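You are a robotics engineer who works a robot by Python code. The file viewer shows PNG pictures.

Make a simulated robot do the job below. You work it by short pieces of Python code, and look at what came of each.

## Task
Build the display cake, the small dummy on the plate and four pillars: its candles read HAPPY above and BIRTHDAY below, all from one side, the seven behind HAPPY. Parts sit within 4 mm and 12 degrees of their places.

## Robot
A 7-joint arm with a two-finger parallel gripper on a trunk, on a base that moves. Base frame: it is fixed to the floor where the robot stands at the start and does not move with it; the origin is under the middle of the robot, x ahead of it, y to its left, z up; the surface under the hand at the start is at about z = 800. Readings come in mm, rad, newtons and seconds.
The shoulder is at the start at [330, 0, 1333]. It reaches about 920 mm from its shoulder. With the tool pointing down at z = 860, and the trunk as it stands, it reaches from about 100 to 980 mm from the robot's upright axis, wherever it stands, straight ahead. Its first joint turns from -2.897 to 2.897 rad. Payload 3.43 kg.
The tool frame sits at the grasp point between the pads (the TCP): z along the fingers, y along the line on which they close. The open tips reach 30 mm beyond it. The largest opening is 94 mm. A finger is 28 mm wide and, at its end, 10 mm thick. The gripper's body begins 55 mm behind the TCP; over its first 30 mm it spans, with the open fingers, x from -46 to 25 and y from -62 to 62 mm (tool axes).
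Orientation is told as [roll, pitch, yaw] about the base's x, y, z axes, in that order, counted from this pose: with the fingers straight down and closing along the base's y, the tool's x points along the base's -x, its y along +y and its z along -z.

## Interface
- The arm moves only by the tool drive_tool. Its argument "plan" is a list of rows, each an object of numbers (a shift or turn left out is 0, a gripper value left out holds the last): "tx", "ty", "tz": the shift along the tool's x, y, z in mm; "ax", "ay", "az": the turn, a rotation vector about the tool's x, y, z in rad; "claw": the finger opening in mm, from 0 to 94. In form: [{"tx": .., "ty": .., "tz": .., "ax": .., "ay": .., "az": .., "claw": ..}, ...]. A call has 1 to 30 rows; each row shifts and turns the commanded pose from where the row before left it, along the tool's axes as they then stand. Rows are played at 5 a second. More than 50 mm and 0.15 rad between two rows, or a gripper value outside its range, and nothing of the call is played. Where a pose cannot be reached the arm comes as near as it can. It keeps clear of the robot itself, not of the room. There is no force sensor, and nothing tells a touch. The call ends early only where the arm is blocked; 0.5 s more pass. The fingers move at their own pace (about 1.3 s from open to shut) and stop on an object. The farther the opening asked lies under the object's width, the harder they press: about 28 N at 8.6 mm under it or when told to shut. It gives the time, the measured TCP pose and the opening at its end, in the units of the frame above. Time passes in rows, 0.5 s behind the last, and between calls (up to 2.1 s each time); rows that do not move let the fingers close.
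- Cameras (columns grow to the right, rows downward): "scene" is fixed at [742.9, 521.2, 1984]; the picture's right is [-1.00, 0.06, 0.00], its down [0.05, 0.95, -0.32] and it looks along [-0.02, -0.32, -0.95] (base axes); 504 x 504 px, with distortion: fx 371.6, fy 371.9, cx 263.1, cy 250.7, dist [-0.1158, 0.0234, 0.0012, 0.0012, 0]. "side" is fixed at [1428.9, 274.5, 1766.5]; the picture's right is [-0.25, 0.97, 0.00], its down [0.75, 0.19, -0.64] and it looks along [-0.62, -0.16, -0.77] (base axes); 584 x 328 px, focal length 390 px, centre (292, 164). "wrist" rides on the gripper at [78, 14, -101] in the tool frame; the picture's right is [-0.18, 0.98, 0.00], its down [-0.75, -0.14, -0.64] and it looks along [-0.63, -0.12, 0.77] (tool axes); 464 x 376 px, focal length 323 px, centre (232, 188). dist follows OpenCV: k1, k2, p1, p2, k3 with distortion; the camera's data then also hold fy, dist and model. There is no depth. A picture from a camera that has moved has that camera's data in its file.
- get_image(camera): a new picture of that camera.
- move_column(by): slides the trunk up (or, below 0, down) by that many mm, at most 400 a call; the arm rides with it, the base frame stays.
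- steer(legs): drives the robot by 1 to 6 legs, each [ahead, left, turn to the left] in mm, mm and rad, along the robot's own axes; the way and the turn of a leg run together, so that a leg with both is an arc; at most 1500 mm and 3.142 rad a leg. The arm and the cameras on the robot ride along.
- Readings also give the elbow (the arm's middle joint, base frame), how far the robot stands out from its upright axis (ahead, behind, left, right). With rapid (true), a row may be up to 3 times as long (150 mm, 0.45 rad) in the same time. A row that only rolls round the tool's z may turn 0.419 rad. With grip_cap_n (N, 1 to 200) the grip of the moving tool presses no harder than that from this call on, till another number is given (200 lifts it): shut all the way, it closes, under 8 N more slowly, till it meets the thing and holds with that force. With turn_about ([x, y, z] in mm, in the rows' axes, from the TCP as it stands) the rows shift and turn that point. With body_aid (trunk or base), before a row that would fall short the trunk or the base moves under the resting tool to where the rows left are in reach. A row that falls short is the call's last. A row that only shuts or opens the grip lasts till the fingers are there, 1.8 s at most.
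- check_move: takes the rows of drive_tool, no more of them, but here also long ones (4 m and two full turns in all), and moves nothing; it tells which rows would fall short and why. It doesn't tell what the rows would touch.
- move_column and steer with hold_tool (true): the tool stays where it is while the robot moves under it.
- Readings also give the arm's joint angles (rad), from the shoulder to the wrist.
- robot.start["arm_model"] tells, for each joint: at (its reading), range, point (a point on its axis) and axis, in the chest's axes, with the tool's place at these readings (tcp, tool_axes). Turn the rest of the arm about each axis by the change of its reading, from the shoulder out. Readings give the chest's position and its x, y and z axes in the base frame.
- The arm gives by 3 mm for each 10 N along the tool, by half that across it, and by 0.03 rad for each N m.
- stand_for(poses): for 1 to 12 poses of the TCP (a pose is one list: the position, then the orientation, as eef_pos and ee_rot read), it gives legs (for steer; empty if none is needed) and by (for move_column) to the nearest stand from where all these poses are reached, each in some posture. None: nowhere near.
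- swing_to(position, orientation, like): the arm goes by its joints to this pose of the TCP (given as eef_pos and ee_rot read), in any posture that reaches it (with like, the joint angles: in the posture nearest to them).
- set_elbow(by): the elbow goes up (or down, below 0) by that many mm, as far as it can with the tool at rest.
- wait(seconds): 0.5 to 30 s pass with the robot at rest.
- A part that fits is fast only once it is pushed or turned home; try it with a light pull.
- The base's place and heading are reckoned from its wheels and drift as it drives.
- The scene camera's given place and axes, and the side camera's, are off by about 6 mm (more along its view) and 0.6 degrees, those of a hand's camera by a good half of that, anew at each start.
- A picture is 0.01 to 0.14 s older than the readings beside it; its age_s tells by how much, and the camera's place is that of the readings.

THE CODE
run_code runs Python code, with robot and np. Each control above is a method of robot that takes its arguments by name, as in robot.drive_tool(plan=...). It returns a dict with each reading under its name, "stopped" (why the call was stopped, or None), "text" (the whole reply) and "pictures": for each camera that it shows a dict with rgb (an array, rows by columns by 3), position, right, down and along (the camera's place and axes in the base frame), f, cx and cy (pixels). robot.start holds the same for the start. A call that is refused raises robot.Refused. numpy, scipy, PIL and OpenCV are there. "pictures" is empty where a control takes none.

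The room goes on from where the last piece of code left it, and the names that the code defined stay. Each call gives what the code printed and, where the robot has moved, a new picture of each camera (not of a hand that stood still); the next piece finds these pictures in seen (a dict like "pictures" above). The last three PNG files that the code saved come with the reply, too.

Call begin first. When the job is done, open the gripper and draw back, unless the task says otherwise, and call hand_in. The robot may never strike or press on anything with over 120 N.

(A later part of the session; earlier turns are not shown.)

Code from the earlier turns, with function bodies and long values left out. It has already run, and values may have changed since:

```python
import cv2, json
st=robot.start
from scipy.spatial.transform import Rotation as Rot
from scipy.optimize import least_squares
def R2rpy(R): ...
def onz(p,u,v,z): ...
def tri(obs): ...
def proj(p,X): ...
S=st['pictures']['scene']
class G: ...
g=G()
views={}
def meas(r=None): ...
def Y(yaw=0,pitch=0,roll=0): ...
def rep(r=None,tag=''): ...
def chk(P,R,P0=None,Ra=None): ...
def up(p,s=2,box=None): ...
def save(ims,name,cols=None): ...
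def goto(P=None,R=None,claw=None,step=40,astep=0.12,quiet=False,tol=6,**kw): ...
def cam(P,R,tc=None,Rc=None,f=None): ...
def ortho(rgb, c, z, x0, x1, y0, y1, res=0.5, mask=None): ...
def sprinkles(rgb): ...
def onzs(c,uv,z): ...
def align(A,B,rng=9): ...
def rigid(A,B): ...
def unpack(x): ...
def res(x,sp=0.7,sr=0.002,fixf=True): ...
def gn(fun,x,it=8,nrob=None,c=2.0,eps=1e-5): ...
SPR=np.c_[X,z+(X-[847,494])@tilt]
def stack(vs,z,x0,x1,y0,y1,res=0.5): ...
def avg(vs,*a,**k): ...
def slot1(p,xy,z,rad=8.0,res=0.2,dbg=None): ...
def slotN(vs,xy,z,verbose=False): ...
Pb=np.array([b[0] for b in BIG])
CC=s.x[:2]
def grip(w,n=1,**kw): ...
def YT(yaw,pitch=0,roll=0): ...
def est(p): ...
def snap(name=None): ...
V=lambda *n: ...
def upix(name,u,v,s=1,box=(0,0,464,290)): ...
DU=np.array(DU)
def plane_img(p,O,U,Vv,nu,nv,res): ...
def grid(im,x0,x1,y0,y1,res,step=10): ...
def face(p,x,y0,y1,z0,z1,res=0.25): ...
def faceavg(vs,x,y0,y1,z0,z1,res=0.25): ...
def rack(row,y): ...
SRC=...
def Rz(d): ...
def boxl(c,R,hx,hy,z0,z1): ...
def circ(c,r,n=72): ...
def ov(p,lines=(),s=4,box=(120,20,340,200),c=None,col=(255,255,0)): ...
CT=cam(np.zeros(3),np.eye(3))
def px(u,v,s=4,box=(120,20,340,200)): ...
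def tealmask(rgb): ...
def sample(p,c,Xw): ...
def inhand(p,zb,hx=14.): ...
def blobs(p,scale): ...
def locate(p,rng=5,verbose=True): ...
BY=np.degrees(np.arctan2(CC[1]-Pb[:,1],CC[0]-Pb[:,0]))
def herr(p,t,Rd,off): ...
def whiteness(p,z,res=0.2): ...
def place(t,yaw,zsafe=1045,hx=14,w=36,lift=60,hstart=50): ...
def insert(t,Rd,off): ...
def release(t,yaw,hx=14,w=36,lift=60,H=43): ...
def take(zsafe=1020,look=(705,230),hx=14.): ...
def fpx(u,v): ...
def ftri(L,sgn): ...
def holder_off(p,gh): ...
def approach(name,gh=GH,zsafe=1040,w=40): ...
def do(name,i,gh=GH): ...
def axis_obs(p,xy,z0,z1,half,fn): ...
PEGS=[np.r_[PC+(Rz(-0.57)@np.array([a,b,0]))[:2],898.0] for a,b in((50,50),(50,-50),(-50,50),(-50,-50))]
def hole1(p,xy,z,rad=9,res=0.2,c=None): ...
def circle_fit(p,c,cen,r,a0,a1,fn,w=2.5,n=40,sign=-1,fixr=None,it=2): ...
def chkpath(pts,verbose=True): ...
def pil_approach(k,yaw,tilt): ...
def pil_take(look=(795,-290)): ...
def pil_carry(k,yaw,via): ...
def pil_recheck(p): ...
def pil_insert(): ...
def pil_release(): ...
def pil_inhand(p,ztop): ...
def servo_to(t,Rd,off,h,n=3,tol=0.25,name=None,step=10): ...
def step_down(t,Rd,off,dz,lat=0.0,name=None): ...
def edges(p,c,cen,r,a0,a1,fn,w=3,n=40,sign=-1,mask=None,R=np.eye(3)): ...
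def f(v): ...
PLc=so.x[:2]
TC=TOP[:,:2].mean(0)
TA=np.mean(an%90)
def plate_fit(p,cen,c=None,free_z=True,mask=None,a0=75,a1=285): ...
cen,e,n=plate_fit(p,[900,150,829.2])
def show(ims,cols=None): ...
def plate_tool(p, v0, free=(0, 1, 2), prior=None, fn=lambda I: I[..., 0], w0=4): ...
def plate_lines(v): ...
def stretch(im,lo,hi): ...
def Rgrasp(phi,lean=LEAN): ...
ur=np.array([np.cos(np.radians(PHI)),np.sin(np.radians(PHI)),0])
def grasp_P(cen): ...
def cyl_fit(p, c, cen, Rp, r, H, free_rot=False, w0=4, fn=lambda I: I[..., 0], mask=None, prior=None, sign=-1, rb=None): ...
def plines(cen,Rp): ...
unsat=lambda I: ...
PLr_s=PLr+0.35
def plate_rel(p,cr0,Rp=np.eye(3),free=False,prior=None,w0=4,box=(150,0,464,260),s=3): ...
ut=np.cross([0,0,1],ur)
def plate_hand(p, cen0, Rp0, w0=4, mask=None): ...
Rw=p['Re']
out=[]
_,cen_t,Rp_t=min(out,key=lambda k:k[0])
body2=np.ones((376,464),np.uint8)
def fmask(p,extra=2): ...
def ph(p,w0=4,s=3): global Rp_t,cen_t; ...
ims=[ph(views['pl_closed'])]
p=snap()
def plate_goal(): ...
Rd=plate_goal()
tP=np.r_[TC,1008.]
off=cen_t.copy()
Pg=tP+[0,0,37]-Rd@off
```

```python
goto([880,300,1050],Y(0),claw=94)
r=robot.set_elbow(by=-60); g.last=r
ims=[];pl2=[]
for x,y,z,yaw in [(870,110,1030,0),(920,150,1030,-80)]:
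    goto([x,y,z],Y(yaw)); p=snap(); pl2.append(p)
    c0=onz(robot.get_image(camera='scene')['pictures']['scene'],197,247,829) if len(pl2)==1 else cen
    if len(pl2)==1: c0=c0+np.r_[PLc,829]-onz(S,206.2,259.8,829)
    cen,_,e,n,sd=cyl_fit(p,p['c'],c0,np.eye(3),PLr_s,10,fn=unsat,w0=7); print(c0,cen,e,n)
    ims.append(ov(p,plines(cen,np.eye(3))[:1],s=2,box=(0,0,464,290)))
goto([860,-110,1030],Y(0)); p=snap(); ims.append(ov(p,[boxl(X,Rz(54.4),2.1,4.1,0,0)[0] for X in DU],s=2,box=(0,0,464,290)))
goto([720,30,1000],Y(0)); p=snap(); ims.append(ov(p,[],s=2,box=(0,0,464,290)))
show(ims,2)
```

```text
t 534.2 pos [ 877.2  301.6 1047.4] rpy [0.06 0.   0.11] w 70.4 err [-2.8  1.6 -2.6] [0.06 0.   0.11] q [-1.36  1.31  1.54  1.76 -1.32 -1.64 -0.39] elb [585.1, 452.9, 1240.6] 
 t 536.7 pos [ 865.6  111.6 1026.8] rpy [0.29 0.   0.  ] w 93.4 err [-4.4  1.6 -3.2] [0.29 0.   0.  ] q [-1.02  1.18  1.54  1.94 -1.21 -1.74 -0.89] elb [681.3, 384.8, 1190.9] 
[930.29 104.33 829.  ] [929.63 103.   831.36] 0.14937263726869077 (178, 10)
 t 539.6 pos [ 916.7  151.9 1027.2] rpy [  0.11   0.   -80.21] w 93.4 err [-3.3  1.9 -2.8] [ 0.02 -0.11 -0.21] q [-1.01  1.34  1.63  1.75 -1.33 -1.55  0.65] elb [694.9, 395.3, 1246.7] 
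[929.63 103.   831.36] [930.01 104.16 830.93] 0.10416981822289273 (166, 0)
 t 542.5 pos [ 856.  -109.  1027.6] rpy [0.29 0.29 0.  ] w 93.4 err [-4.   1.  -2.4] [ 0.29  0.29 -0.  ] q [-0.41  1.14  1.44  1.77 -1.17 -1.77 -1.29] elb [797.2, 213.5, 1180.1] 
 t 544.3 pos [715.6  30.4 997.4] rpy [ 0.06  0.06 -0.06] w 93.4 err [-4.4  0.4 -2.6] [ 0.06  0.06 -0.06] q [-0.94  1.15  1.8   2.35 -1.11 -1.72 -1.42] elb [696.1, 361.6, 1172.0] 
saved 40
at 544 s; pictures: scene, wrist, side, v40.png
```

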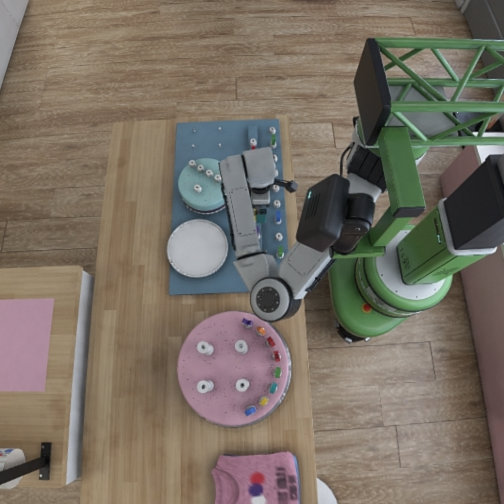

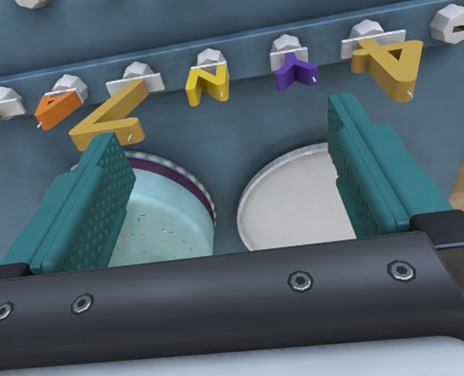

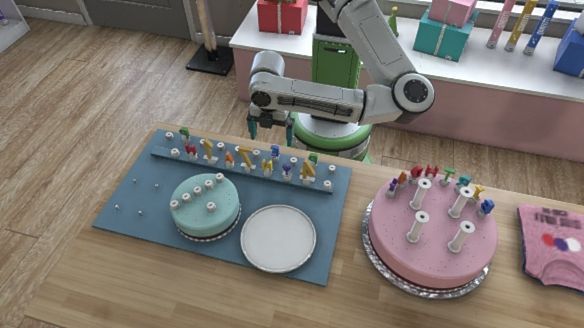

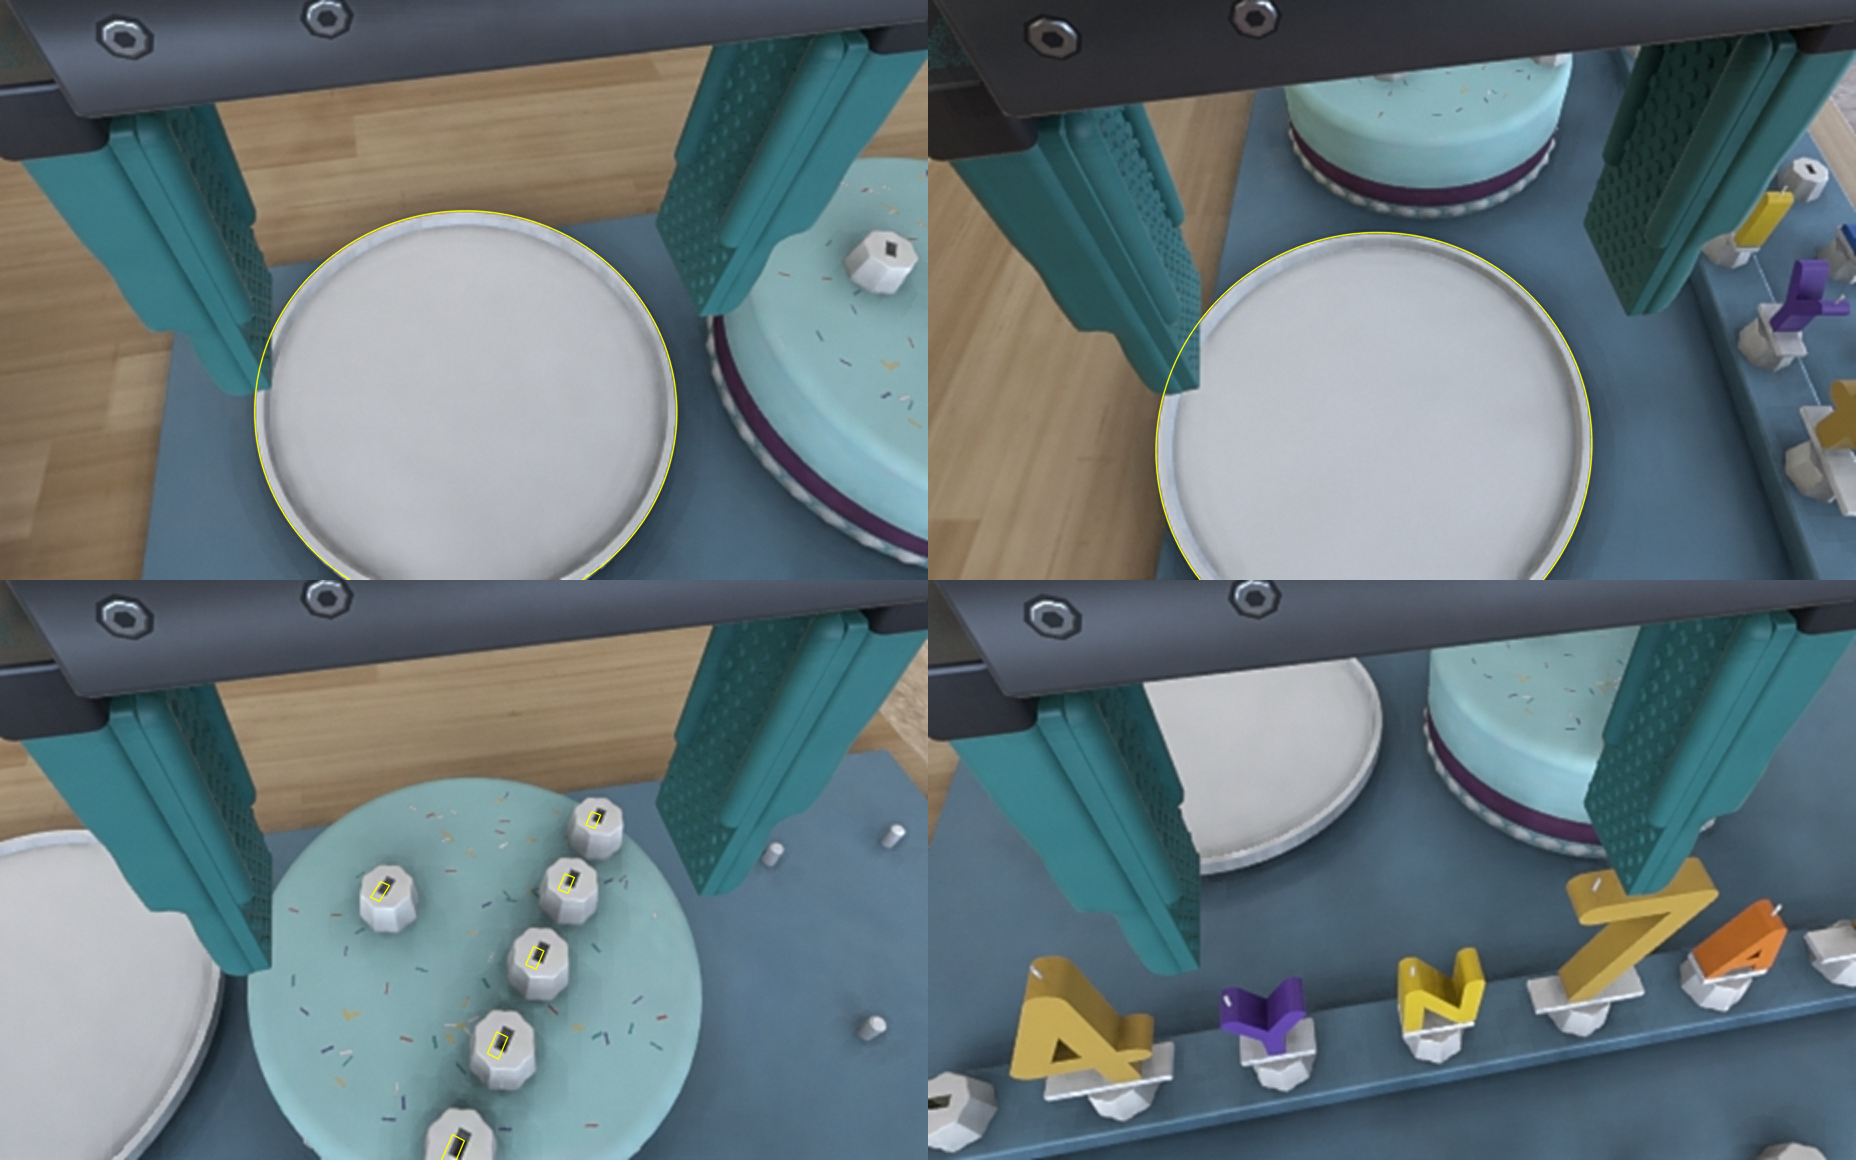

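```python
g.P=g.P+np.array([-3.2,1.5,-2.5])   # bring my book-keeping of the commanded pose in line with the readings
for p in pl2: p['c']=cam(p['P'],p['Re'])
cs=[cyl_fit(p,p['c'],cen,np.eye(3),PLr_s,10,fn=unsat,w0=7)[0] for p in pl2]; print(cs); PC2=np.mean(cs,0)
goto([700,230,1010],Y(-15),quiet=True); goto([640,310,1020],Y(-27))
goto([640,310,1000],YT(-27,-45))
goto([640,312,920],quiet=True); goto([640,315,885],step=20); lows=[snap()]
goto([640,315,857],step=15); lows.append(snap())
goto([645,318,852],YT(-27,-57),step=10,astep=0.06); lows.append(snap())
def lowview(p,C):
    d=C[:2]-p['c']['position'][:2]; dist=np.linalg.norm(d); d/=dist; n=np.array([-d[1],d[0],0]); print(dist,np.degrees(np.arctan2(d[1],d[0])),p['c']['position'])
    im,_=plane_img(p,np.r_[C[:2],845]+120*n,-n,[0,0,-1],1600,400,0.15); return grid(im,785,845,-120,120,0.15)
show([lowview(p,PC2) for p in lows],1)
```

```text
[array([927.3 , 104.01, 829.6 ]), array([928.29, 105.33, 829.39])]
 t 546.9 pos [ 640.6  309.4 1019. ] rpy [ -0.23  -0.29 -26.81] w 93.4 err [ 0.6 -0.6 -1. ] [-0.33 -0.15  0.19] q [-1.92  1.62  1.98  2.34 -1.32 -1.24  0.02] elb [374.5, 470.2, 1341.3] 
 t 548.8 pos [ 640.3  310.3 1000.4] rpy [  0.   -45.09 -27.22] w 93.4 err [0.3 0.3 0.4] [-0.04 -0.08 -0.22] q [-2.54  1.33  2.18  2.19 -1.72 -0.72  1.08] elb [192.2, 336.9, 1227.6] 
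 t 550.8 pos [638.9 316.6 884.8] rpy [  0.   -45.09 -27.1 ] w 93.4 err [-1.1  1.6 -0.2] [-0.04 -0.08 -0.1 ] q [-2.56  1.14  2.33  1.93 -1.69 -0.68  1.33] elb [215.7, 312.2, 1155.7] 
 t 551.6 pos [640.4 315.2 856.4] rpy [ -0.11 -45.09 -27.1 ] w 93.4 err [ 0.4  0.2 -0.6] [-0.11 -0.04 -0.18] q [-2.57  1.08  2.36  1.85 -1.7  -0.68  1.4 ] elb [218.7, 304.8, 1135.0] 
 t 552.7 pos [645.  317.7 851.7] rpy [ -0.34 -56.84 -26.99] w 93.4 err [ 0.  -0.3 -0.3] [-0.09  0.23 -0.27] q [-2.71  0.94  2.36  1.72 -1.93 -0.82  1.74] elb [225.7, 253.5, 1092.1] 
483.75649261212556 -36.03596867125728 [536.6  389.26 900.95]
482.84641761795825 -36.029968035343884 [537.31 388.69 872.72]
481.2272620665847 -36.649674343212126 [541.7  391.93 841.91]
saved 41
at 553 s; pictures: scene, wrist, side, v41.png
```

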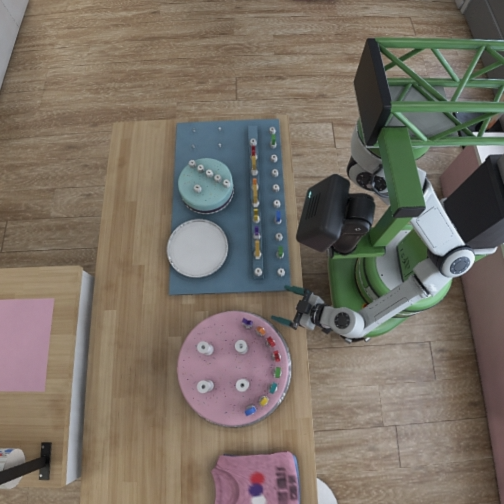

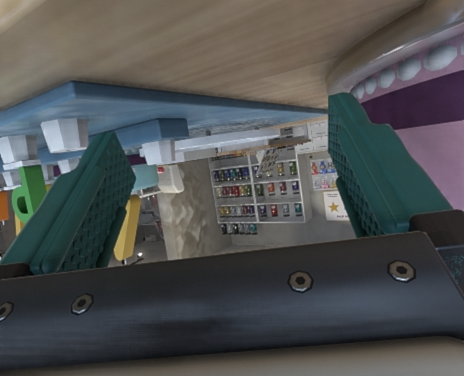

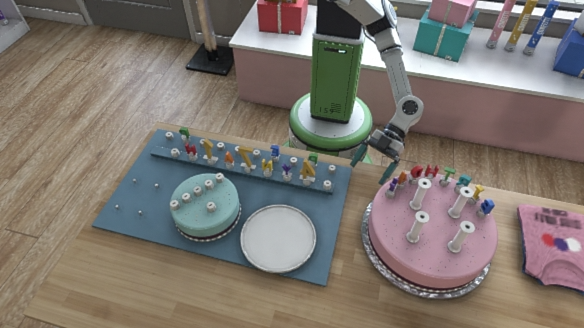

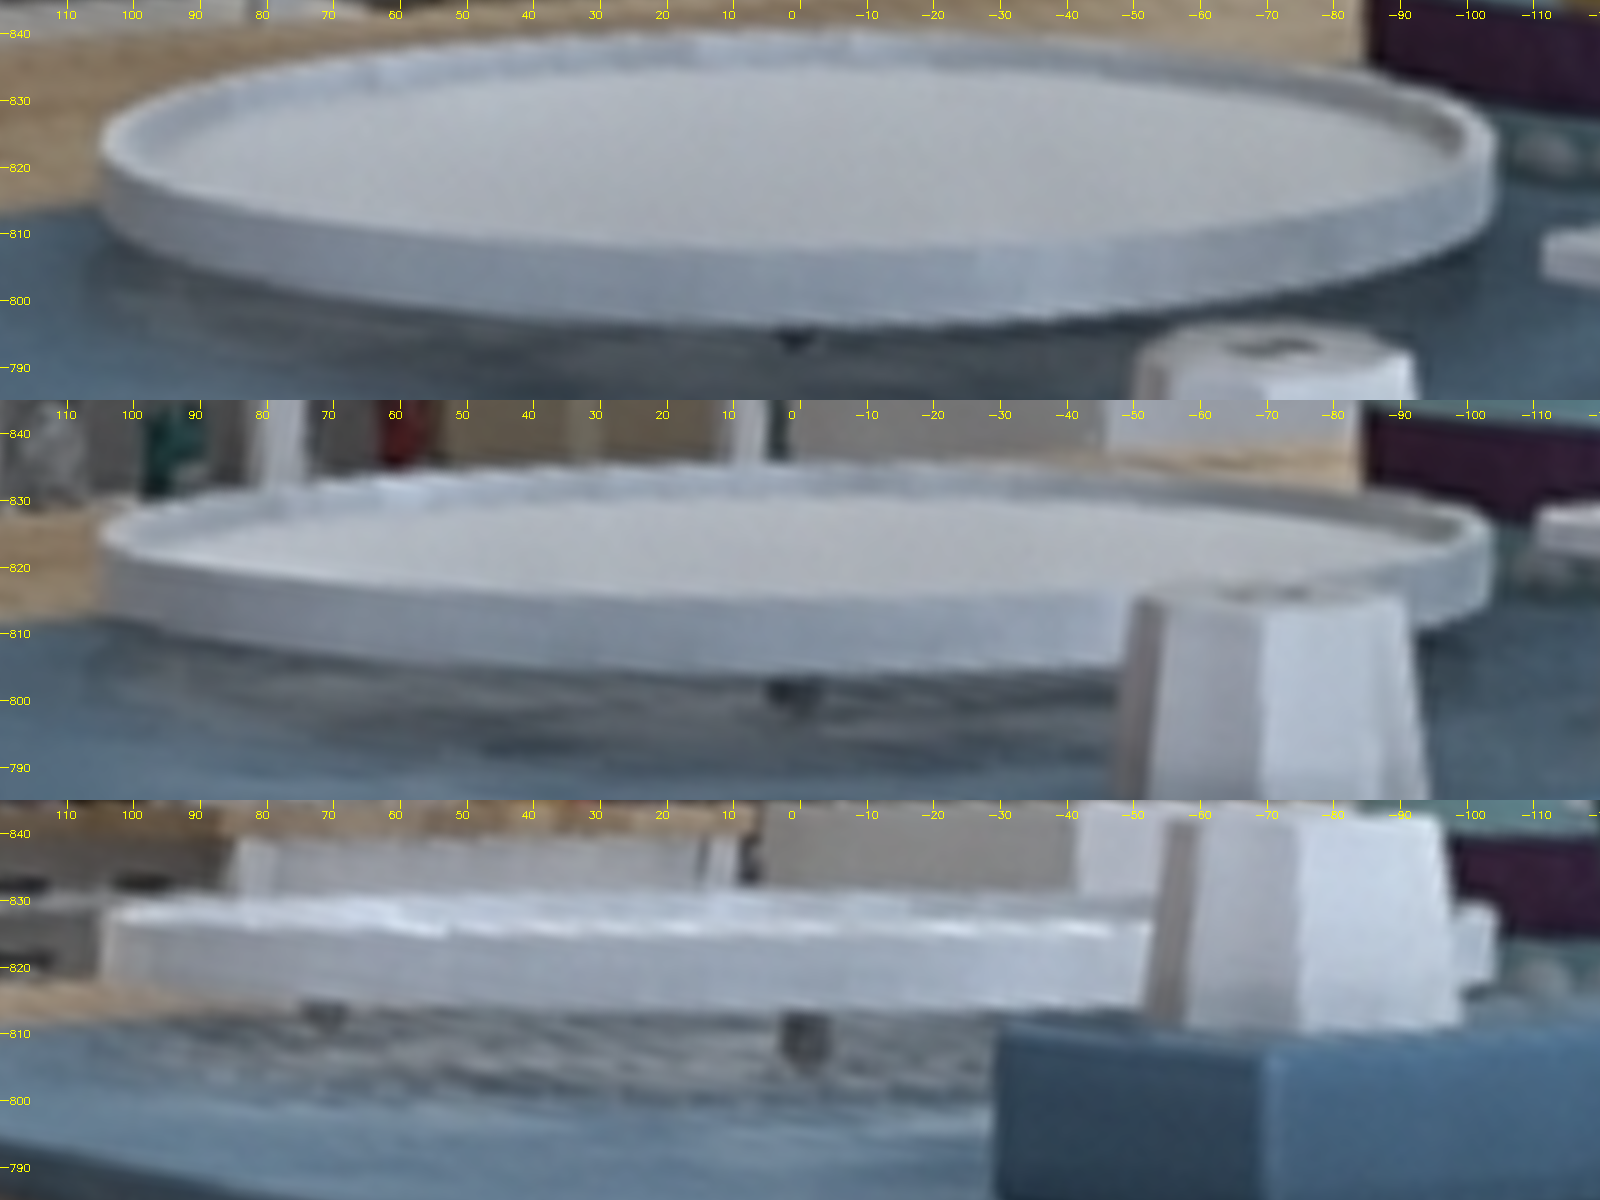

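```python
FA=143.8
goto([640,315,865],YT(-27,-45),step=10,astep=0.06,quiet=True); goto([640,310,1000],quiet=True)
PHI=138.; LEAN=46.
Rg=Rgrasp(PHI,LEAN); ur=np.array([np.cos(np.radians(PHI)),np.sin(np.radians(PHI)),0]); ut=np.cross([0,0,1],ur)
lam=np.radians(LEAN); tz=np.array([-np.sin(lam),-np.cos(lam)]); tyv=np.array([-np.cos(lam),np.sin(lam)])
A=np.array([97.2,0.]);B=np.array([101.9,-10.]); print('width',(A-B)@tyv,'B beyond A',(B-A)@tz)
tipA=A+7.8*tz; mid=tipA-tyv*((A-B)@tyv)/2; print('inner tip',tipA,'mid',mid,'outer back corner',mid-tyv*((A-B)@tyv/2+10))
def grasp_P(cen): return cen+mid[0]*ur+[0,0,mid[1]]-29.5*Rg[:,2]
Pg=grasp_P(PC2); print(Pg,'wrist',Pg-205*Rg[:,2],'cam',Pg+Rg@g.tc)
chkpath([([760,260,1020],YT(-42,-46)),(Pg+[0,0,150],Rg),(Pg,Rg)])
Rf=Rgrasp(218.6,LEAN); Pf=np.r_[TC,1008]+Rz(218.6-PHI)@(Pg-PC2); print(Pf,Pf-205*Rf[:,2])
chkpath([([760,260,1020],YT(-42,-46)),(Pg+[0,0,150],Rg),(Pg+[0,0,220],Rg),(Pf+[0,0,40],Rf),(Pf,Rf)])
```

```text
width 10.4582923445438 B beyond A 3.5656866429983105
inner tip [91.59 -5.42] mid [95.22 -9.18] outer back corner [105.8  -20.13]
[841.26 182.59 840.81] wrist [731.67 281.26 983.21] cam [849.02 279.2  923.64]
6 every row is in reach
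[ 747.1   423.3  1019.31] [ 631.86  331.3  1161.72]
10 every row is in reach
at 555 s; pictures: scene, wrist, side
```

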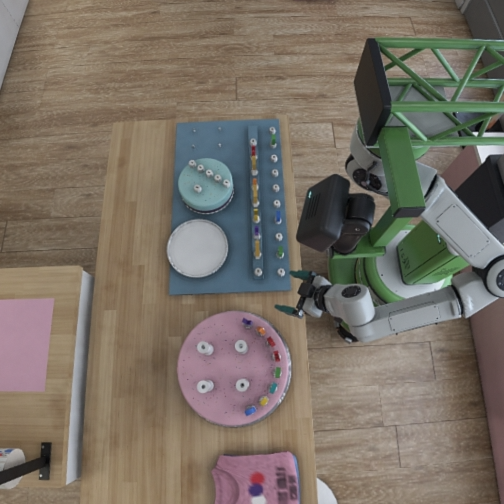

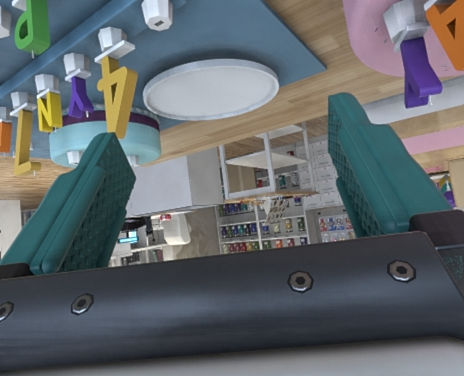

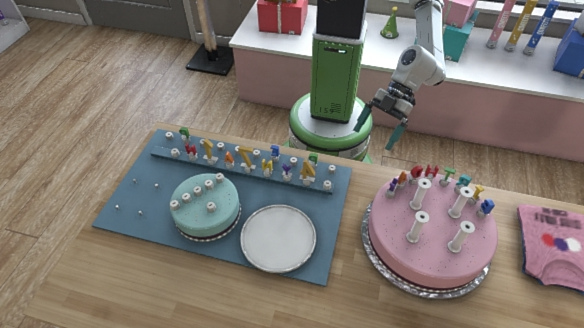

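```python
goto([760,260,1020],YT(-42,-46),claw=17)
goto(Pg+[0,0,160],Rg)
goto(Pg-40*Rg[:,2]+[0,0,50],step=20)
def plate_rel(p,cr0,Rp=np.eye(3),free=False,prior=None,w0=4,box=(0,0,464,290),s=2):
    c=cam(np.zeros(3),p['Re']); cr,Rp,e,n,sd=cyl_fit(p,c,cr0,Rp,PLr_s,10,fn=unsat,w0=w0,free_rot=free,prior=prior)
    print('  plate rel',cr,'res',round(e,2),n,'sd',sd,'grasp offset (tool axes)',Rg.T@grasp_P(cr),'tilt(out,tan)',np.degrees([ur@Rp[:,2],ut@Rp[:,2]]))
    return cr,Rp,ov(p,plines(cr,Rp),c=c,s=s,box=box)
cr,_,a=plate_rel(snap(),PC2-g.P); show([a])
S2=robot.get_image(camera='scene')['pictures']['scene']; D2=robot.get_image(camera='side')['pictures']['side']
show([cv2.resize(S2['rgb'][200:400,160:380],None,fx=4,fy=4,interpolation=cv2.INTER_CUBIC),cv2.resize(D2['rgb'][60:260,240:480],None,fx=4,fy=4,interpolation=cv2.INTER_CUBIC)])
```

```text
t 556.7 pos [ 761.8  258.2 1021. ] rpy [  0.   -46.12 -42.  ] w 17.0 err [ 1.8 -1.8  1. ] [-0.08 -0.09  0.  ] q [-2.05  1.3   2.03  2.12 -1.7  -0.72  0.88] elb [337.7, 438.4, 1217.9] 
 t 559.8 pos [ 842.2  181.6 1000.7] rpy [  45.89   -0.23 -132.01] w 17.0 err [ 0.94 -0.99 -0.11] [-0.1   0.23 -0.01] q [-1.7   1.26  1.99  2.08 -1.39 -0.62  1.99] elb [460.6, 460.4, 1202.5] 
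 t 561.3 pos [820.1 202.  917.9] rpy [  45.95   -0.34 -131.89] w 17.0 err [ 0.22  0.16 -0.69] [-0.22  0.27  0.1 ] q [-1.79  1.15  2.16  1.92 -1.48 -0.52  2.3 ] elb [431.3, 440.8, 1162.2] 
  plate rel [107.98 -96.73 -90.62] res 0.2 (78, 20) sd [0.05 0.09 0.06] grasp offset (tool axes) [  0.37 -37.23  75.61] tilt(out,tan) [0. 0.]
saved 42
saved 43
at 561 s; pictures: scene, wrist, side, v42.png, v43.png
```

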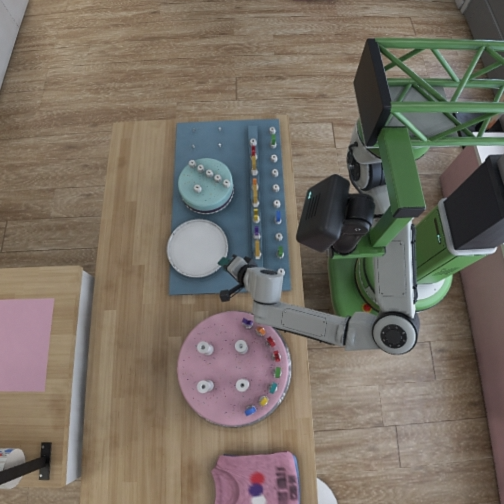

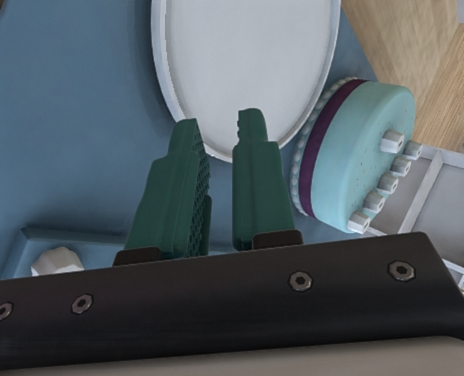

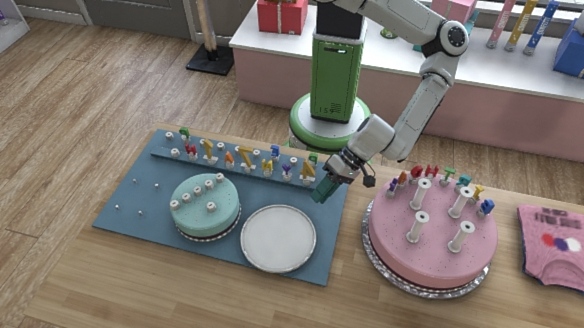

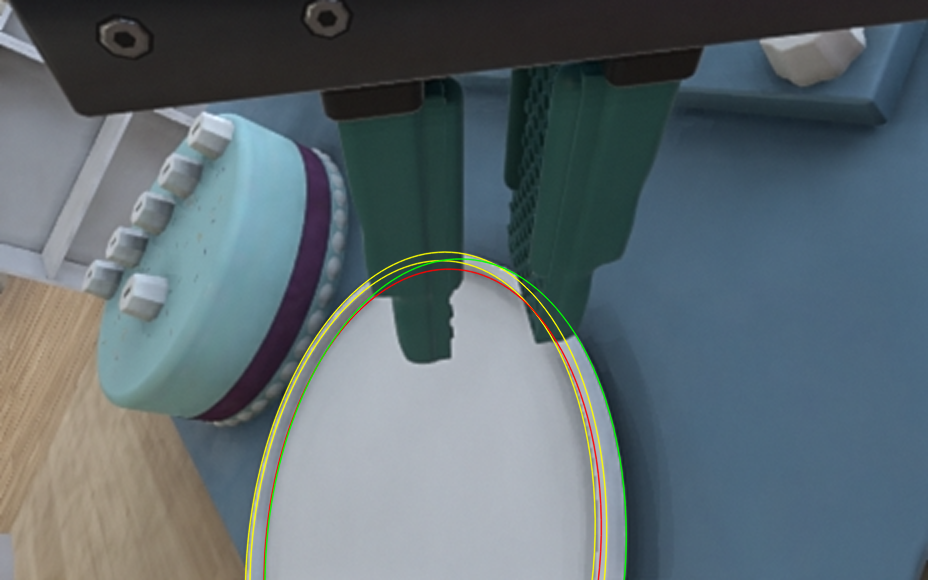

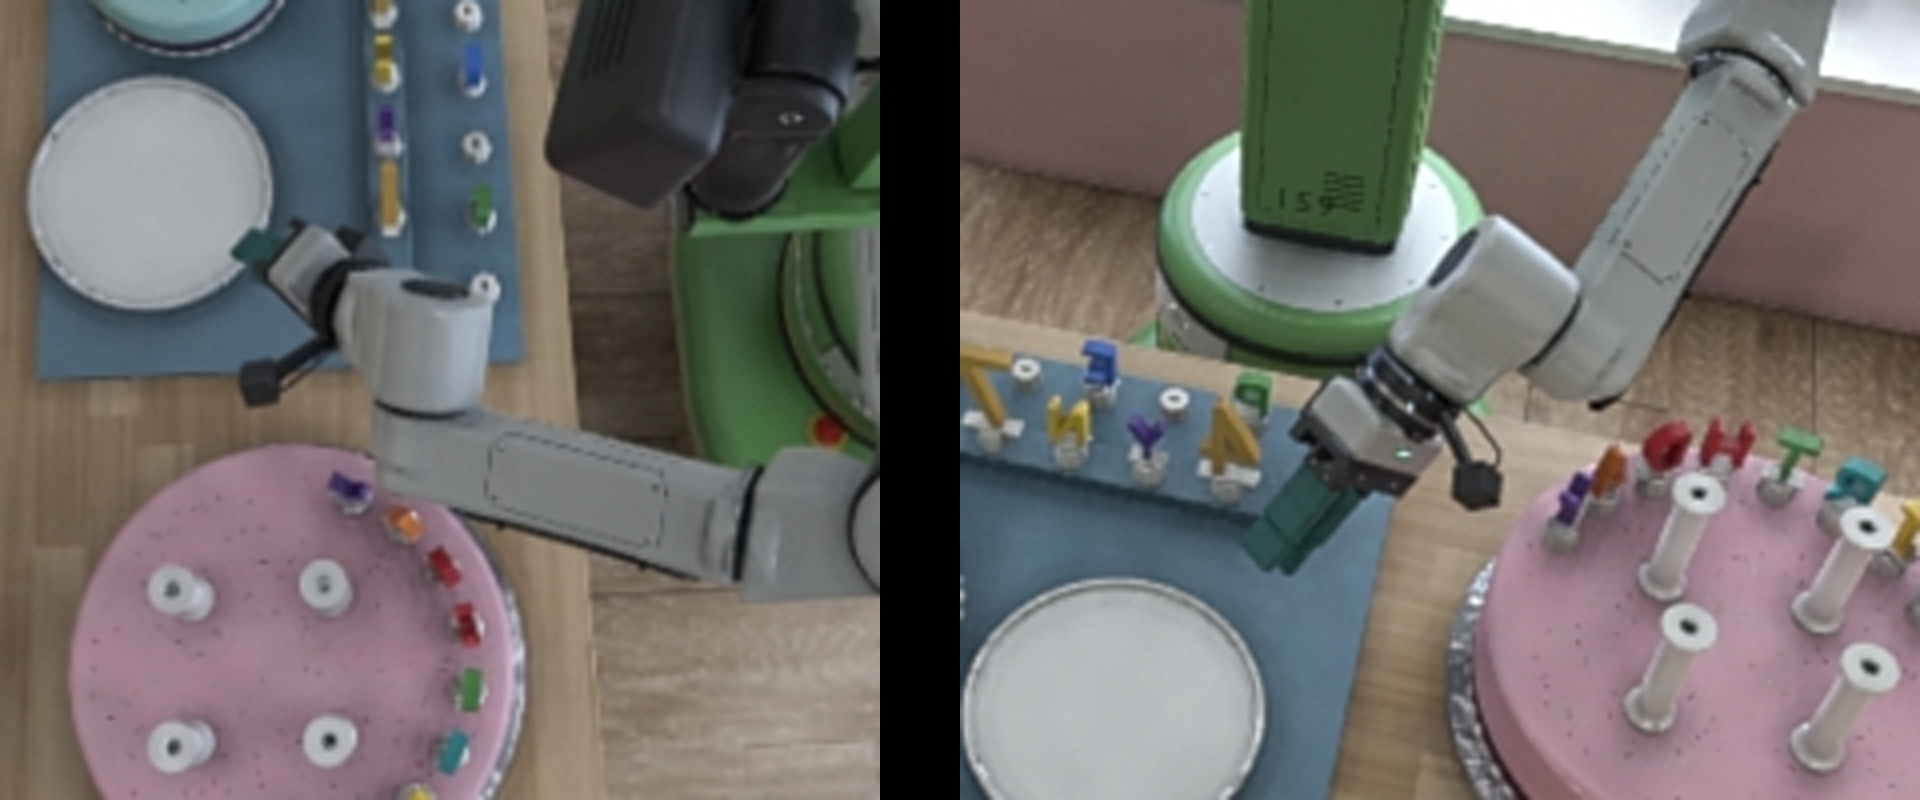

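```python
goto(Pg+[-20,10,200],step=30)
AM=st['arm_model']; q0=np.array(AM['at']); AP=np.array(AM['point']); AX=np.array(AM['axis']); AX/=np.linalg.norm(AX,axis=1)[:,None]
TC0=np.array(AM['tcp']); TR0=np.array(AM['tool_axes']).T; QR=np.array(AM['range'])
E0=AP[4]+AX[4]*((AP[5]-AP[4])@AX[4])
def fk(q,chest):
    R=np.eye(3); t=np.zeros(3); Ts=[]
    for i in range(7):
        Ri=Rot.from_rotvec(AX[i]*(q[i]-q0[i])).as_matrix(); t=R@(AP[i]-Ri@AP[i])+t; R=R@Ri; Ts.append((R,t+chest))
    f=lambda i,x:Ts[i][0]@x+Ts[i][1]
    return dict(P=f(6,TC0),R=R@TR0,elbow=f(2,AP[3]),j5=f(4,AP[4]),E=f(4,E0),W=f(4,AP[5]))
def chest(): return np.array(g.last['chest position'])
k=fk(g.last['joint angles'],chest()); print({a:b for a,b in k.items() if a!='R'},g.last['eef_pos'],g.last['elbow'])
def ik(P,R,qi,ch,ez=None):
    def f(q):
        k=fk(q,ch); return np.r_[k['P']-P,Rot.from_matrix(k['R']@R.T).as_rotvec()*300,(q-qi)*0.05,[(k['elbow'][2]-ez)*0.2] if ez else []]
    s=least_squares(f,np.clip(qi,QR[:,0]+1e-3,QR[:,1]-1e-3),bounds=(QR[:,0],QR[:,1])); return s.x,np.abs(s.fun[:6]).max()
OBS={}
for i,n in enumerate('BIRTHDAY'): OBS[n]=[Pb[i]+Rz(BY[i])@[0,y,47] for y in(-14,0,14)]
for i,t_ in enumerate(PEGS): OBS[f'pil{i}']=list(circ(t_+[0,0,100],15.5,8))
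OBS['cake']=list(circ(np.r_[CC,898],150,60)); OBS['4']=[np.array([729,y,z]) for y,z in((134,930),(162,880),(120,880))]
OBS['7']=[np.array([727,y,930]) for y in(-24,-68)]
def segd(X,a,b): 
    u=np.clip((X-a)@(b-a)/((b-a)@(b-a)),0,1); return np.linalg.norm(X-(a+u[:,None]*(b-a)),axis=1)
def clear(k):
    o=(k['E']-k['W'])/65; out=[]
    for nm,a,b,r in (('fore',k['j5'],k['E'],55),('elbow',k['elbow'],k['j5'],80),('wrist',k['W']-20*o,k['E'],55),('neck',k['W'],k['P']-95*k['R'][:,2],45)):
        d={n:segd(np.array(X),a,b).min()-r for n,X in OBS.items()}; n=min(d,key=d.get); out.append(f'{nm}:{n} {d[n]:.0f}')
    return out
q=np.array(g.last['joint angles']); qf=q+[0,0,0,0,np.pi,-2*q[5],-np.pi]
for nm,qi in (('same',q),('flip',qf)):
    for tag,P_,R_,ez in (('hover',g.P,Rg,1200),('pick',Pg,Rg,1130),('pick',Pg,Rg,1200),('place',Pf,Rf,1200),('place',Pf,Rf,1280)):
        s,e=ik(P_,R_,qi,chest(),ez); k=fk(s,chest()); print(nm,tag,s,round(e,1),'elb',k['elbow'].round(),'E',k['E'].round(),clear(k))
```

```text
t 562.8 pos [ 821.3  190.9 1040. ] rpy [  45.89   -0.29 -131.78] w 17.0 err [ 0.04 -1.69 -0.81] [-0.14  0.27  0.22] q [-1.76  1.34  1.95  2.17 -1.46 -0.64  1.98] elb [437.7, 466.2, 1234.8] 
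{'P': array([ 821.74,  194.5 , 1041.66]), 'elbow': array([ 438.47,  469.95, 1235.14]), 'j5': array([ 544.22,  452.68, 1203.06]), 'E': array([ 738.89,  348.98, 1166.08]), 'W': array([ 712.51,  292.87, 1184.55])} [821.3, 190.9, 1040.0] [437.7, 466.2, 1234.8]
same hover [-1.8   1.23  1.89  2.17 -1.42 -0.75  2.  ] 0.0 elb [ 427.  457. 1200.] E [ 737.  348. 1164.] ['fore:pil3 137', 'elbow:H 188', 'wrist:pil3 137', 'neck:Y 153']
same pick [-1.66  1.06  2.27  1.7  -1.54 -0.35  2.43] 0.0 elb [ 473.  424. 1130.] E [735. 336. 948.] ['fore:Y -1', 'elbow:H 93', 'wrist:Y -1', 'neck:4 49']
same pick [-1.46  1.25  2.52  1.75 -2.21  0.01  2.88] 0.7 elb [ 530.  449. 1186.] E [710. 322. 939.] ['fore:cake 14', 'elbow:H 91', 'wrist:cake 14', 'neck:4 49']
same place [-2.15  1.23  1.84  2.34 -0.48 -1.15  0.54] 0.0 elb [ 313.  422. 1200.] E [ 641.  381. 1202.] ['fore:pil3 196', 'elbow:H 275', 'wrist:A 175', 'neck:A 85']
same place [-2.01  1.46  1.95  2.35 -0.43 -1.08  0.23] 0.0 elb [ 346.  459. 1280.] E [ 657.  370. 1207.] ['fore:pil3 195', 'elbow:H 293', 'wrist:A 174', 'neck:A 85']
flip hover [-1.84  1.25  2.07  2.54  2.2   0.77 -1.64] 0.0 elb [ 410.  455. 1200.] E [ 666.  245. 1180.] ['fore:A 214', 'elbow:H 213', 'wrist:pil3 178', 'neck:Y 153']
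flip pick [-1.69  1.07  2.43  2.04  2.54  0.38 -1.66] 0.0 elb [ 458.  424. 1130.] E [686. 236. 979.] ['fore:4 66', 'elbow:D 123', 'wrist:Y 33', 'neck:4 49']
flip pick [-1.58  1.17  2.51  1.98  2.86  0.23 -2.07] 1.5 elb [ 491.  442. 1162.] E [679. 256. 963.] ['fore:4 80', 'elbow:D 112', 'wrist:Y 37', 'neck:4 51']
flip place [-2.23  1.1   2.1   2.46  2.86  1.23 -2.65] 22.1 elb [ 300.  386. 1148.] E [ 621.  306. 1148.] ['fore:A 181', 'elbow:H 261', 'wrist:A 181', 'neck:pil3 92']
flip place [-2.15  1.26  2.14  2.45  2.86  1.17 -2.83] 23.7 elb [ 308.  420. 1201.] E [ 617.  312. 1150.] ['fore:A 182', 'elbow:H 273', 'wrist:A 182', 'neck:pil3 92']
at 563 s; pictures: scene, wrist, side
```

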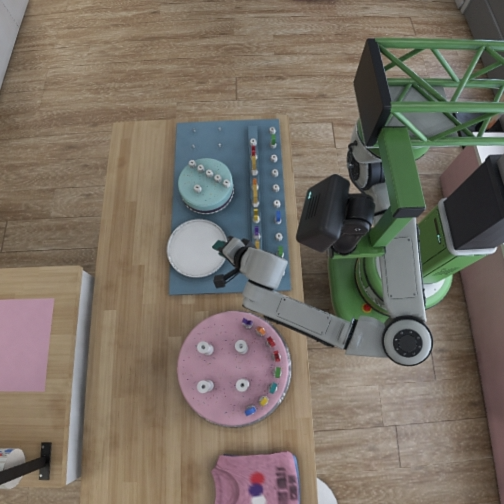

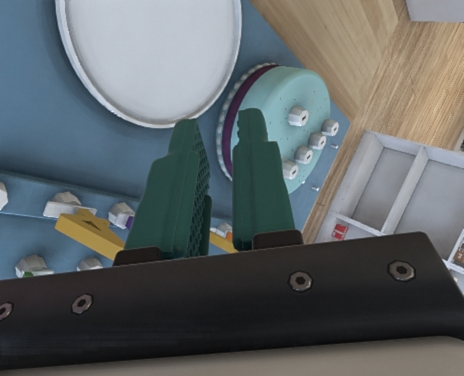

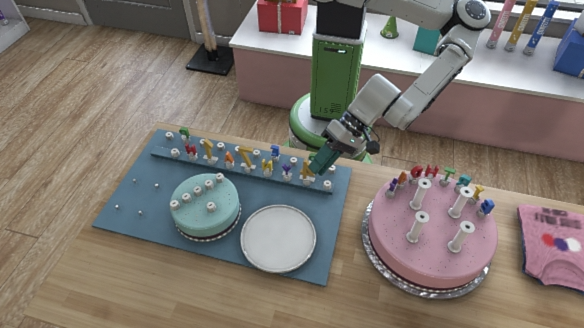

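```python
OBS['4']=[np.array([x,y,z]) for x in(723,735) for y,z in((134,931),(150,905),(162,878),(162,849),(118,878))]
OBS['holdI']=list(circ(SRC['I'],12,8))
OBS['bar']=[np.array([x,222,826.]) for x in(714,745)]
def boxd(X,P,R,lo,hi):
    L=(X-P)@R; return np.linalg.norm(np.maximum(np.maximum(lo-L,L-hi),0),axis=1).min()
def clear2(k):
    o=(k['E']-k['W'])/65; out={}
    for nm,a,b,r in (('fore',k['j5'],k['E'],55),('elbow',k['elbow'],k['j5'],80),('wrist',k['W']-20*o,k['E'],55),('neck',k['W'],k['P']-95*k['R'][:,2],45)):
        d={n:segd(np.array(X),a,b).min()-r for n,X in OBS.items()}; n=min(d,key=d.get); out[nm+':'+n]=round(d[n])
    for nm,lo,hi in (('body',[-46,-62,-115],[25,62,-55]),('cam',[50,-5,-130],[105,42,-75])):
        d={n:boxd(np.array(X),k['P'],k['R'],np.array(lo),np.array(hi)) for n,X in OBS.items()}; n=min(d,key=d.get); out[nm+':'+n]=round(d[n])
    return out
def grasp_geo(phi,lean,cen):
    R=Rgrasp(phi,lean); u=np.array([np.cos(np.radians(phi)),np.sin(np.radians(phi)),0]); l=np.radians(lean)
    tz=np.array([-np.sin(l),-np.cos(l)]); tyv=np.array([-np.cos(l),np.sin(l)]); A=np.array([97.2,0.]);B=np.array([101.9,-10.])
    m=A+(5.5/np.cos(l))*tz-tyv*((A-B)@tyv)/2
    return cen+m[0]*u+[0,0,m[1]]-29.5*R[:,2],R,m
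for lean in (40,44):
  for phi in (142,146,150,154):
    P_,R_,m=grasp_geo(phi,lean,PC2)
    for ez in (1110,1160):
        s,e=ik(P_,R_,q,chest(),ez); k=fk(s,chest()); print(lean,phi,ez,s,round(e,1),k['E'].round(),clear2(k))
```

```text
40 142 1110 [-1.71  0.98  2.15  1.8  -1.12 -0.59  2.03] 0.0 [752. 316. 982.] {'fore:Y': 12, 'elbow:D': 96, 'wrist:Y': 12, 'neck:4': 39, 'body:holdI': 7, 'cam:cake': 51}
40 142 1160 [-1.55  1.15  2.24  1.81 -1.09 -0.41  1.79] 0.0 [763. 313. 991.] {'fore:Y': 14, 'elbow:H': 89, 'wrist:Y': 14, 'neck:4': 39, 'body:holdI': 7, 'cam:cake': 51}
40 146 1110 [-1.72  0.98  2.17  1.86 -0.97 -0.59  1.83] 0.0 [747. 302. 990.] {'fore:Y': 29, 'elbow:D': 100, 'wrist:Y': 29, 'neck:4': 27, 'body:holdI': 9, 'cam:cake': 56}
40 146 1160 [-1.55  1.15  2.23  1.87 -0.87 -0.45  1.51] 0.0 [ 761.  295. 1003.] {'fore:Y': 35, 'elbow:D': 92, 'wrist:Y': 35, 'neck:4': 27, 'body:holdI': 9, 'cam:cake': 56}
40 150 1110 [-1.72  0.98  2.18  1.91 -0.82 -0.61  1.62] 0.0 [744. 285. 998.] {'fore:Y': 47, 'elbow:D': 103, 'wrist:Y': 47, 'neck:4': 15, 'body:4': 1, 'cam:cake': 61}
40 150 1160 [-1.54  1.15  2.24  1.94 -0.66 -0.5   1.25] 0.0 [ 758.  274. 1014.] {'fore:Y': 57, 'elbow:D': 95, 'wrist:4': 51, 'neck:4': 15, 'body:4': 1, 'cam:cake': 61}
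40 154 1110 [-1.71  0.98  2.19  1.97 -0.66 -0.64  1.41] 0.0 [ 741.  267. 1007.] {'fore:Y': 66, 'elbow:D': 105, 'wrist:4': 41, 'neck:4': 3, 'body:4': 0, 'cam:cake': 70}
40 154 1160 [-1.52  1.15  2.25  2.   -0.49 -0.57  1.01] 0.0 [ 753.  251. 1023.] {'fore:Y': 76, 'elbow:D': 97, 'wrist:4': 42, 'neck:4': 3, 'body:4': 0, 'cam:cake': 70}
44 142 1110 [-1.73  0.98  2.2   1.77 -1.23 -0.48  2.15] 0.0 [738. 322. 965.] {'fore:Y': 9, 'elbow:D': 102, 'wrist:Y': 9, 'neck:4': 35, 'body:holdI': 1, 'cam:cake': 43}
44 142 1160 [-1.56  1.15  2.29  1.78 -1.18 -0.29  1.9 ] 0.0 [750. 321. 975.] {'fore:Y': 6, 'elbow:H': 90, 'wrist:Y': 6, 'neck:4': 35, 'body:holdI': 1, 'cam:cake': 43}
44 146 1110 [-1.74  0.98  2.21  1.83 -1.04 -0.48  1.91] 0.0 [735. 308. 974.] {'fore:Y': 24, 'elbow:D': 106, 'wrist:Y': 24, 'neck:4': 24, 'body:holdI': 3, 'cam:cake': 49}
44 146 1160 [-1.56  1.15  2.27  1.85 -0.86 -0.34  1.52] 0.0 [752. 302. 991.] {'fore:Y': 28, 'elbow:D': 94, 'wrist:Y': 28, 'neck:4': 24, 'body:holdI': 3, 'cam:cake': 49}
44 150 1110 [-1.74  0.99  2.22  1.89 -0.84 -0.5   1.66] 0.0 [733. 292. 985.] {'fore:Y': 41, 'elbow:D': 109, 'wrist:Y': 41, 'neck:4': 13, 'body:4': 1, 'cam:cake': 56}
44 150 1160 [-1.55  1.15  2.27  1.93 -0.59 -0.41  1.19] 0.0 [ 749.  277. 1006.] {'fore:Y': 53, 'elbow:D': 97, 'wrist:4': 52, 'neck:4': 13, 'body:4': 1, 'cam:cake': 56}
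44 154 1110 [-1.74  0.99  2.23  1.96 -0.64 -0.54  1.41] 0.0 [730. 272. 996.] {'fore:Y': 62, 'elbow:D': 112, 'wrist:4': 41, 'neck:4': 0, 'body:4': 0, 'cam:cake': 65}
44 154 1160 [-1.53  1.15  2.28  2.01 -0.37 -0.5   0.92] 0.0 [ 743.  252. 1016.] {'fore:Y': 76, 'elbow:D': 99, 'wrist:4': 43, 'neck:4': 0, 'body:4': 0, 'cam:cake': 65}
at 563 s; pictures: none, as the robot has not moved
```

```python
p=pl2[0]; print('mat edge',[onz(p['c'],*px(u,v,2,(0,0,464,290)),809.5) for u,v in((280,264),(655,215),(600,220))],'left edge',[onz(p['c'],*px(u,v,2,(0,0,464,290)),809.5) for u,v in((170,350),(145,570))])
for C in ((952,90),(952,104),(952,125)):
 for lean in (44,48):
  for phi in (145,149,153):
    P_,R_,m=grasp_geo(phi,lean,np.r_[C,829.5])
    s,e=ik(P_,R_,q,chest(),1140); k=fk(s,chest()); print(C,lean,phi,s[4:],round(e,1),clear2(k))
```

```text
mat edge [array([1023.17,  198.12,  809.5 ]), array([1018.24,  -34.63,  809.5 ]), array([1020.67,    0.74,  809.5 ])] left edge [array([976.99, 256.48, 809.5 ]), array([870.39, 256.01, 809.5 ])]
(952, 90) 44 145 [-0.96 -0.39  1.66] 0.0 {'fore:Y': 24, 'elbow:D': 76, 'wrist:Y': 28, 'neck:4': 34, 'body:4': 19, 'cam:cake': 61}
(952, 90) 44 149 [-0.71 -0.44  1.35] 0.0 {'fore:Y': 47, 'elbow:D': 79, 'wrist:4': 37, 'neck:4': 22, 'body:4': 4, 'cam:cake': 67}
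(952, 90) 44 153 [-0.5  -0.52  1.08] 0.0 {'fore:Y': 67, 'elbow:D': 83, 'wrist:4': 26, 'neck:4': 10, 'body:4': 0, 'cam:cake': 75}
(952, 90) 48 145 [-1.   -0.27  1.71] 0.0 {'fore:Y': 18, 'elbow:D': 76, 'wrist:Y': 20, 'neck:4': 32, 'body:holdI': 15, 'cam:cake': 53}
(952, 90) 48 149 [-0.65 -0.34  1.31] 0.0 {'fore:Y': 42, 'elbow:D': 81, 'wrist:4': 36, 'neck:4': 18, 'body:4': 4, 'cam:cake': 60}
(952, 90) 48 153 [-0.38 -0.44  0.99] 0.0 {'fore:Y': 66, 'elbow:D': 85, 'wrist:4': 26, 'neck:4': 5, 'body:4': 0, 'cam:cake': 70}
(952, 104) 44 145 [-1.07 -0.37  1.79] 0.0 {'fore:Y': 11, 'elbow:D': 79, 'wrist:Y': 12, 'neck:4': 43, 'body:holdI': 17, 'cam:cake': 50}
(952, 104) 44 149 [-0.81 -0.42  1.47] 0.0 {'fore:Y': 33, 'elbow:D': 82, 'wrist:Y': 34, 'neck:4': 31, 'body:4': 16, 'cam:cake': 55}
(952, 104) 44 153 [-0.58 -0.48  1.19] 0.0 {'fore:Y': 55, 'elbow:D': 85, 'wrist:4': 37, 'neck:4': 18, 'body:4': 1, 'cam:cake': 62}
(952, 104) 48 145 [-1.17 -0.24  1.9 ] 0.0 {'fore:Y': 5, 'elbow:D': 80, 'wrist:Y': 7, 'neck:holdI': 39, 'body:holdI': 10, 'cam:cake': 41}
(952, 104) 48 149 [-0.78 -0.31  1.47] 0.0 {'fore:Y': 27, 'elbow:D': 84, 'wrist:Y': 28, 'neck:4': 28, 'body:holdI': 12, 'cam:cake': 48}
(952, 104) 48 153 [-0.48 -0.4   1.11] 0.0 {'fore:Y': 53, 'elbow:D': 88, 'wrist:4': 36, 'neck:4': 15, 'body:4': 1, 'cam:cake': 57}
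(952, 125) 44 145 [-1.23 -0.36  1.98] 0.0 {'fore:Y': -8, 'elbow:H': 85, 'wrist:Y': -8, 'neck:holdI': 50, 'body:holdI': 15, 'cam:cake': 32}
(952, 125) 44 149 [-0.97 -0.39  1.67] 0.0 {'fore:Y': 10, 'elbow:D': 88, 'wrist:Y': 10, 'neck:holdI': 43, 'body:holdI': 12, 'cam:cake': 37}
(952, 125) 44 153 [-0.72 -0.44  1.36] 0.0 {'fore:Y': 34, 'elbow:D': 91, 'wrist:Y': 34, 'neck:4': 33, 'body:holdI': 13, 'cam:cake': 43}
(952, 125) 48 145 [-1.43 -0.22  2.19] 0.0 {'fore:Y': -6, 'elbow:H': 87, 'wrist:Y': -4, 'neck:holdI': 43, 'body:holdI': 10, 'cam:cake': 25}
(952, 125) 48 149 [-1.02 -0.26  1.73] 0.0 {'fore:Y': 5, 'elbow:H': 89, 'wrist:Y': 5, 'neck:holdI': 36, 'body:holdI': 5, 'cam:cake': 30}
(952, 125) 48 153 [-0.66 -0.34  1.32] 0.0 {'fore:Y': 30, 'elbow:D': 93, 'wrist:Y': 30, 'neck:4': 29, 'body:holdI': 6, 'cam:cake': 38}
at 563 s; pictures: none, as the robot has not moved
```

```python
PHI=146.; LEAN=44.
ur=np.array([np.cos(np.radians(PHI)),np.sin(np.radians(PHI)),0]); ut=np.cross([0,0,1],ur)
Pg,Rg,mid=grasp_geo(PHI,LEAN,PC2); print(mid)
def grasp_P(cen): return cen+mid[0]*ur+[0,0,mid[1]]-29.5*Rg[:,2]
def cl():
    k=fk(g.last['joint angles'],chest()); d=meas()[0]-k['P']
    for n in('P','elbow','j5','E','W'): k[n]=k[n]+d
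    c=clear2(k); print('  clear',c); return c
goto(Pg+[0,0,150],Rg); cl()
goto(Pg+[0,0,70],step=20); cl()
cr,_,a=plate_rel(snap(),PC2-g.P); cenc=g.P+cr
goto(grasp_P(cenc)-25*Rg[:,2]+[0,0,8],step=10); cl()
cr,_,b=plate_rel(snap(),cenc-g.P); cenc=g.P+cr; show([a,b])
S2=robot.get_image(camera='scene')['pictures']['scene']; D2=robot.get_image(camera='side')['pictures']['side']
show([cv2.resize(S2['rgb'][220:360,190:330],None,fx=6,fy=6,interpolation=cv2.INTER_CUBIC),cv2.resize(D2['rgb'][100:240,280:440],None,fx=6,fy=6,interpolation=cv2.INTER_CUBIC)])
```

```text
[95.6  -9.09]
 t 563.7 pos [831.8 168.7 992.3] rpy [  44.12    0.17 -123.99] w 17.0 err [ 0.25 -0.89  0.67] [ 0.08 -0.19  0.01] q [-1.71  1.2   1.97  2.19 -1.06 -0.72  1.59] elb [458.0, 452.2, 1186.7] 
  clear {'fore:pil3': 137, 'elbow:H': 160, 'wrist:Y': 138, 'neck:4': 109, 'body:4': 72, 'cam:Y': 133}
 t 565.0 pos [830.7 168.1 911.1] rpy [  44.12    0.23 -124.05] w 17.0 err [-0.85 -1.49 -0.53] [ 0.12 -0.23 -0.05] q [-1.71  1.12  2.13  2.02 -0.99 -0.56  1.7 ] elb [455.4, 438.9, 1155.8] 
  clear {'fore:Y': 66, 'elbow:H': 127, 'wrist:Y': 66, 'neck:4': 50, 'body:4': 25, 'cam:Y': 82}
  plate rel [ 96.53 -64.36 -83.84] res 0.21 (73, 24) sd [0.05 0.08 0.05] grasp offset (tool axes) [  0.62 -49.86  51.53] tilt(out,tan) [0. 0.]
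 t 566.5 pos [817.9 179.1 864.3] rpy [  44.12    0.23 -124.05] w 17.0 err [ 0.47 -0.76 -1.61] [ 0.12 -0.23 -0.05] q [-1.71  1.11  2.23  1.92 -1.01 -0.43  1.77] elb [451.3, 435.9, 1151.2] 
  clear {'fore:Y': 29, 'elbow:H': 119, 'wrist:Y': 29, 'neck:4': 32, 'body:4': 15, 'cam:cake': 52}
  plate rel [110.07 -74.9  -38.22] res 0.24 (96, 26) sd [0.04 0.1  0.05] grasp offset (tool axes) [-0.55 -5.86 30.61] tilt(out,tan) [0. 0.]
saved 44
saved 45
at 566 s; pictures: scene, wrist, side, v44.png, v45.png
```

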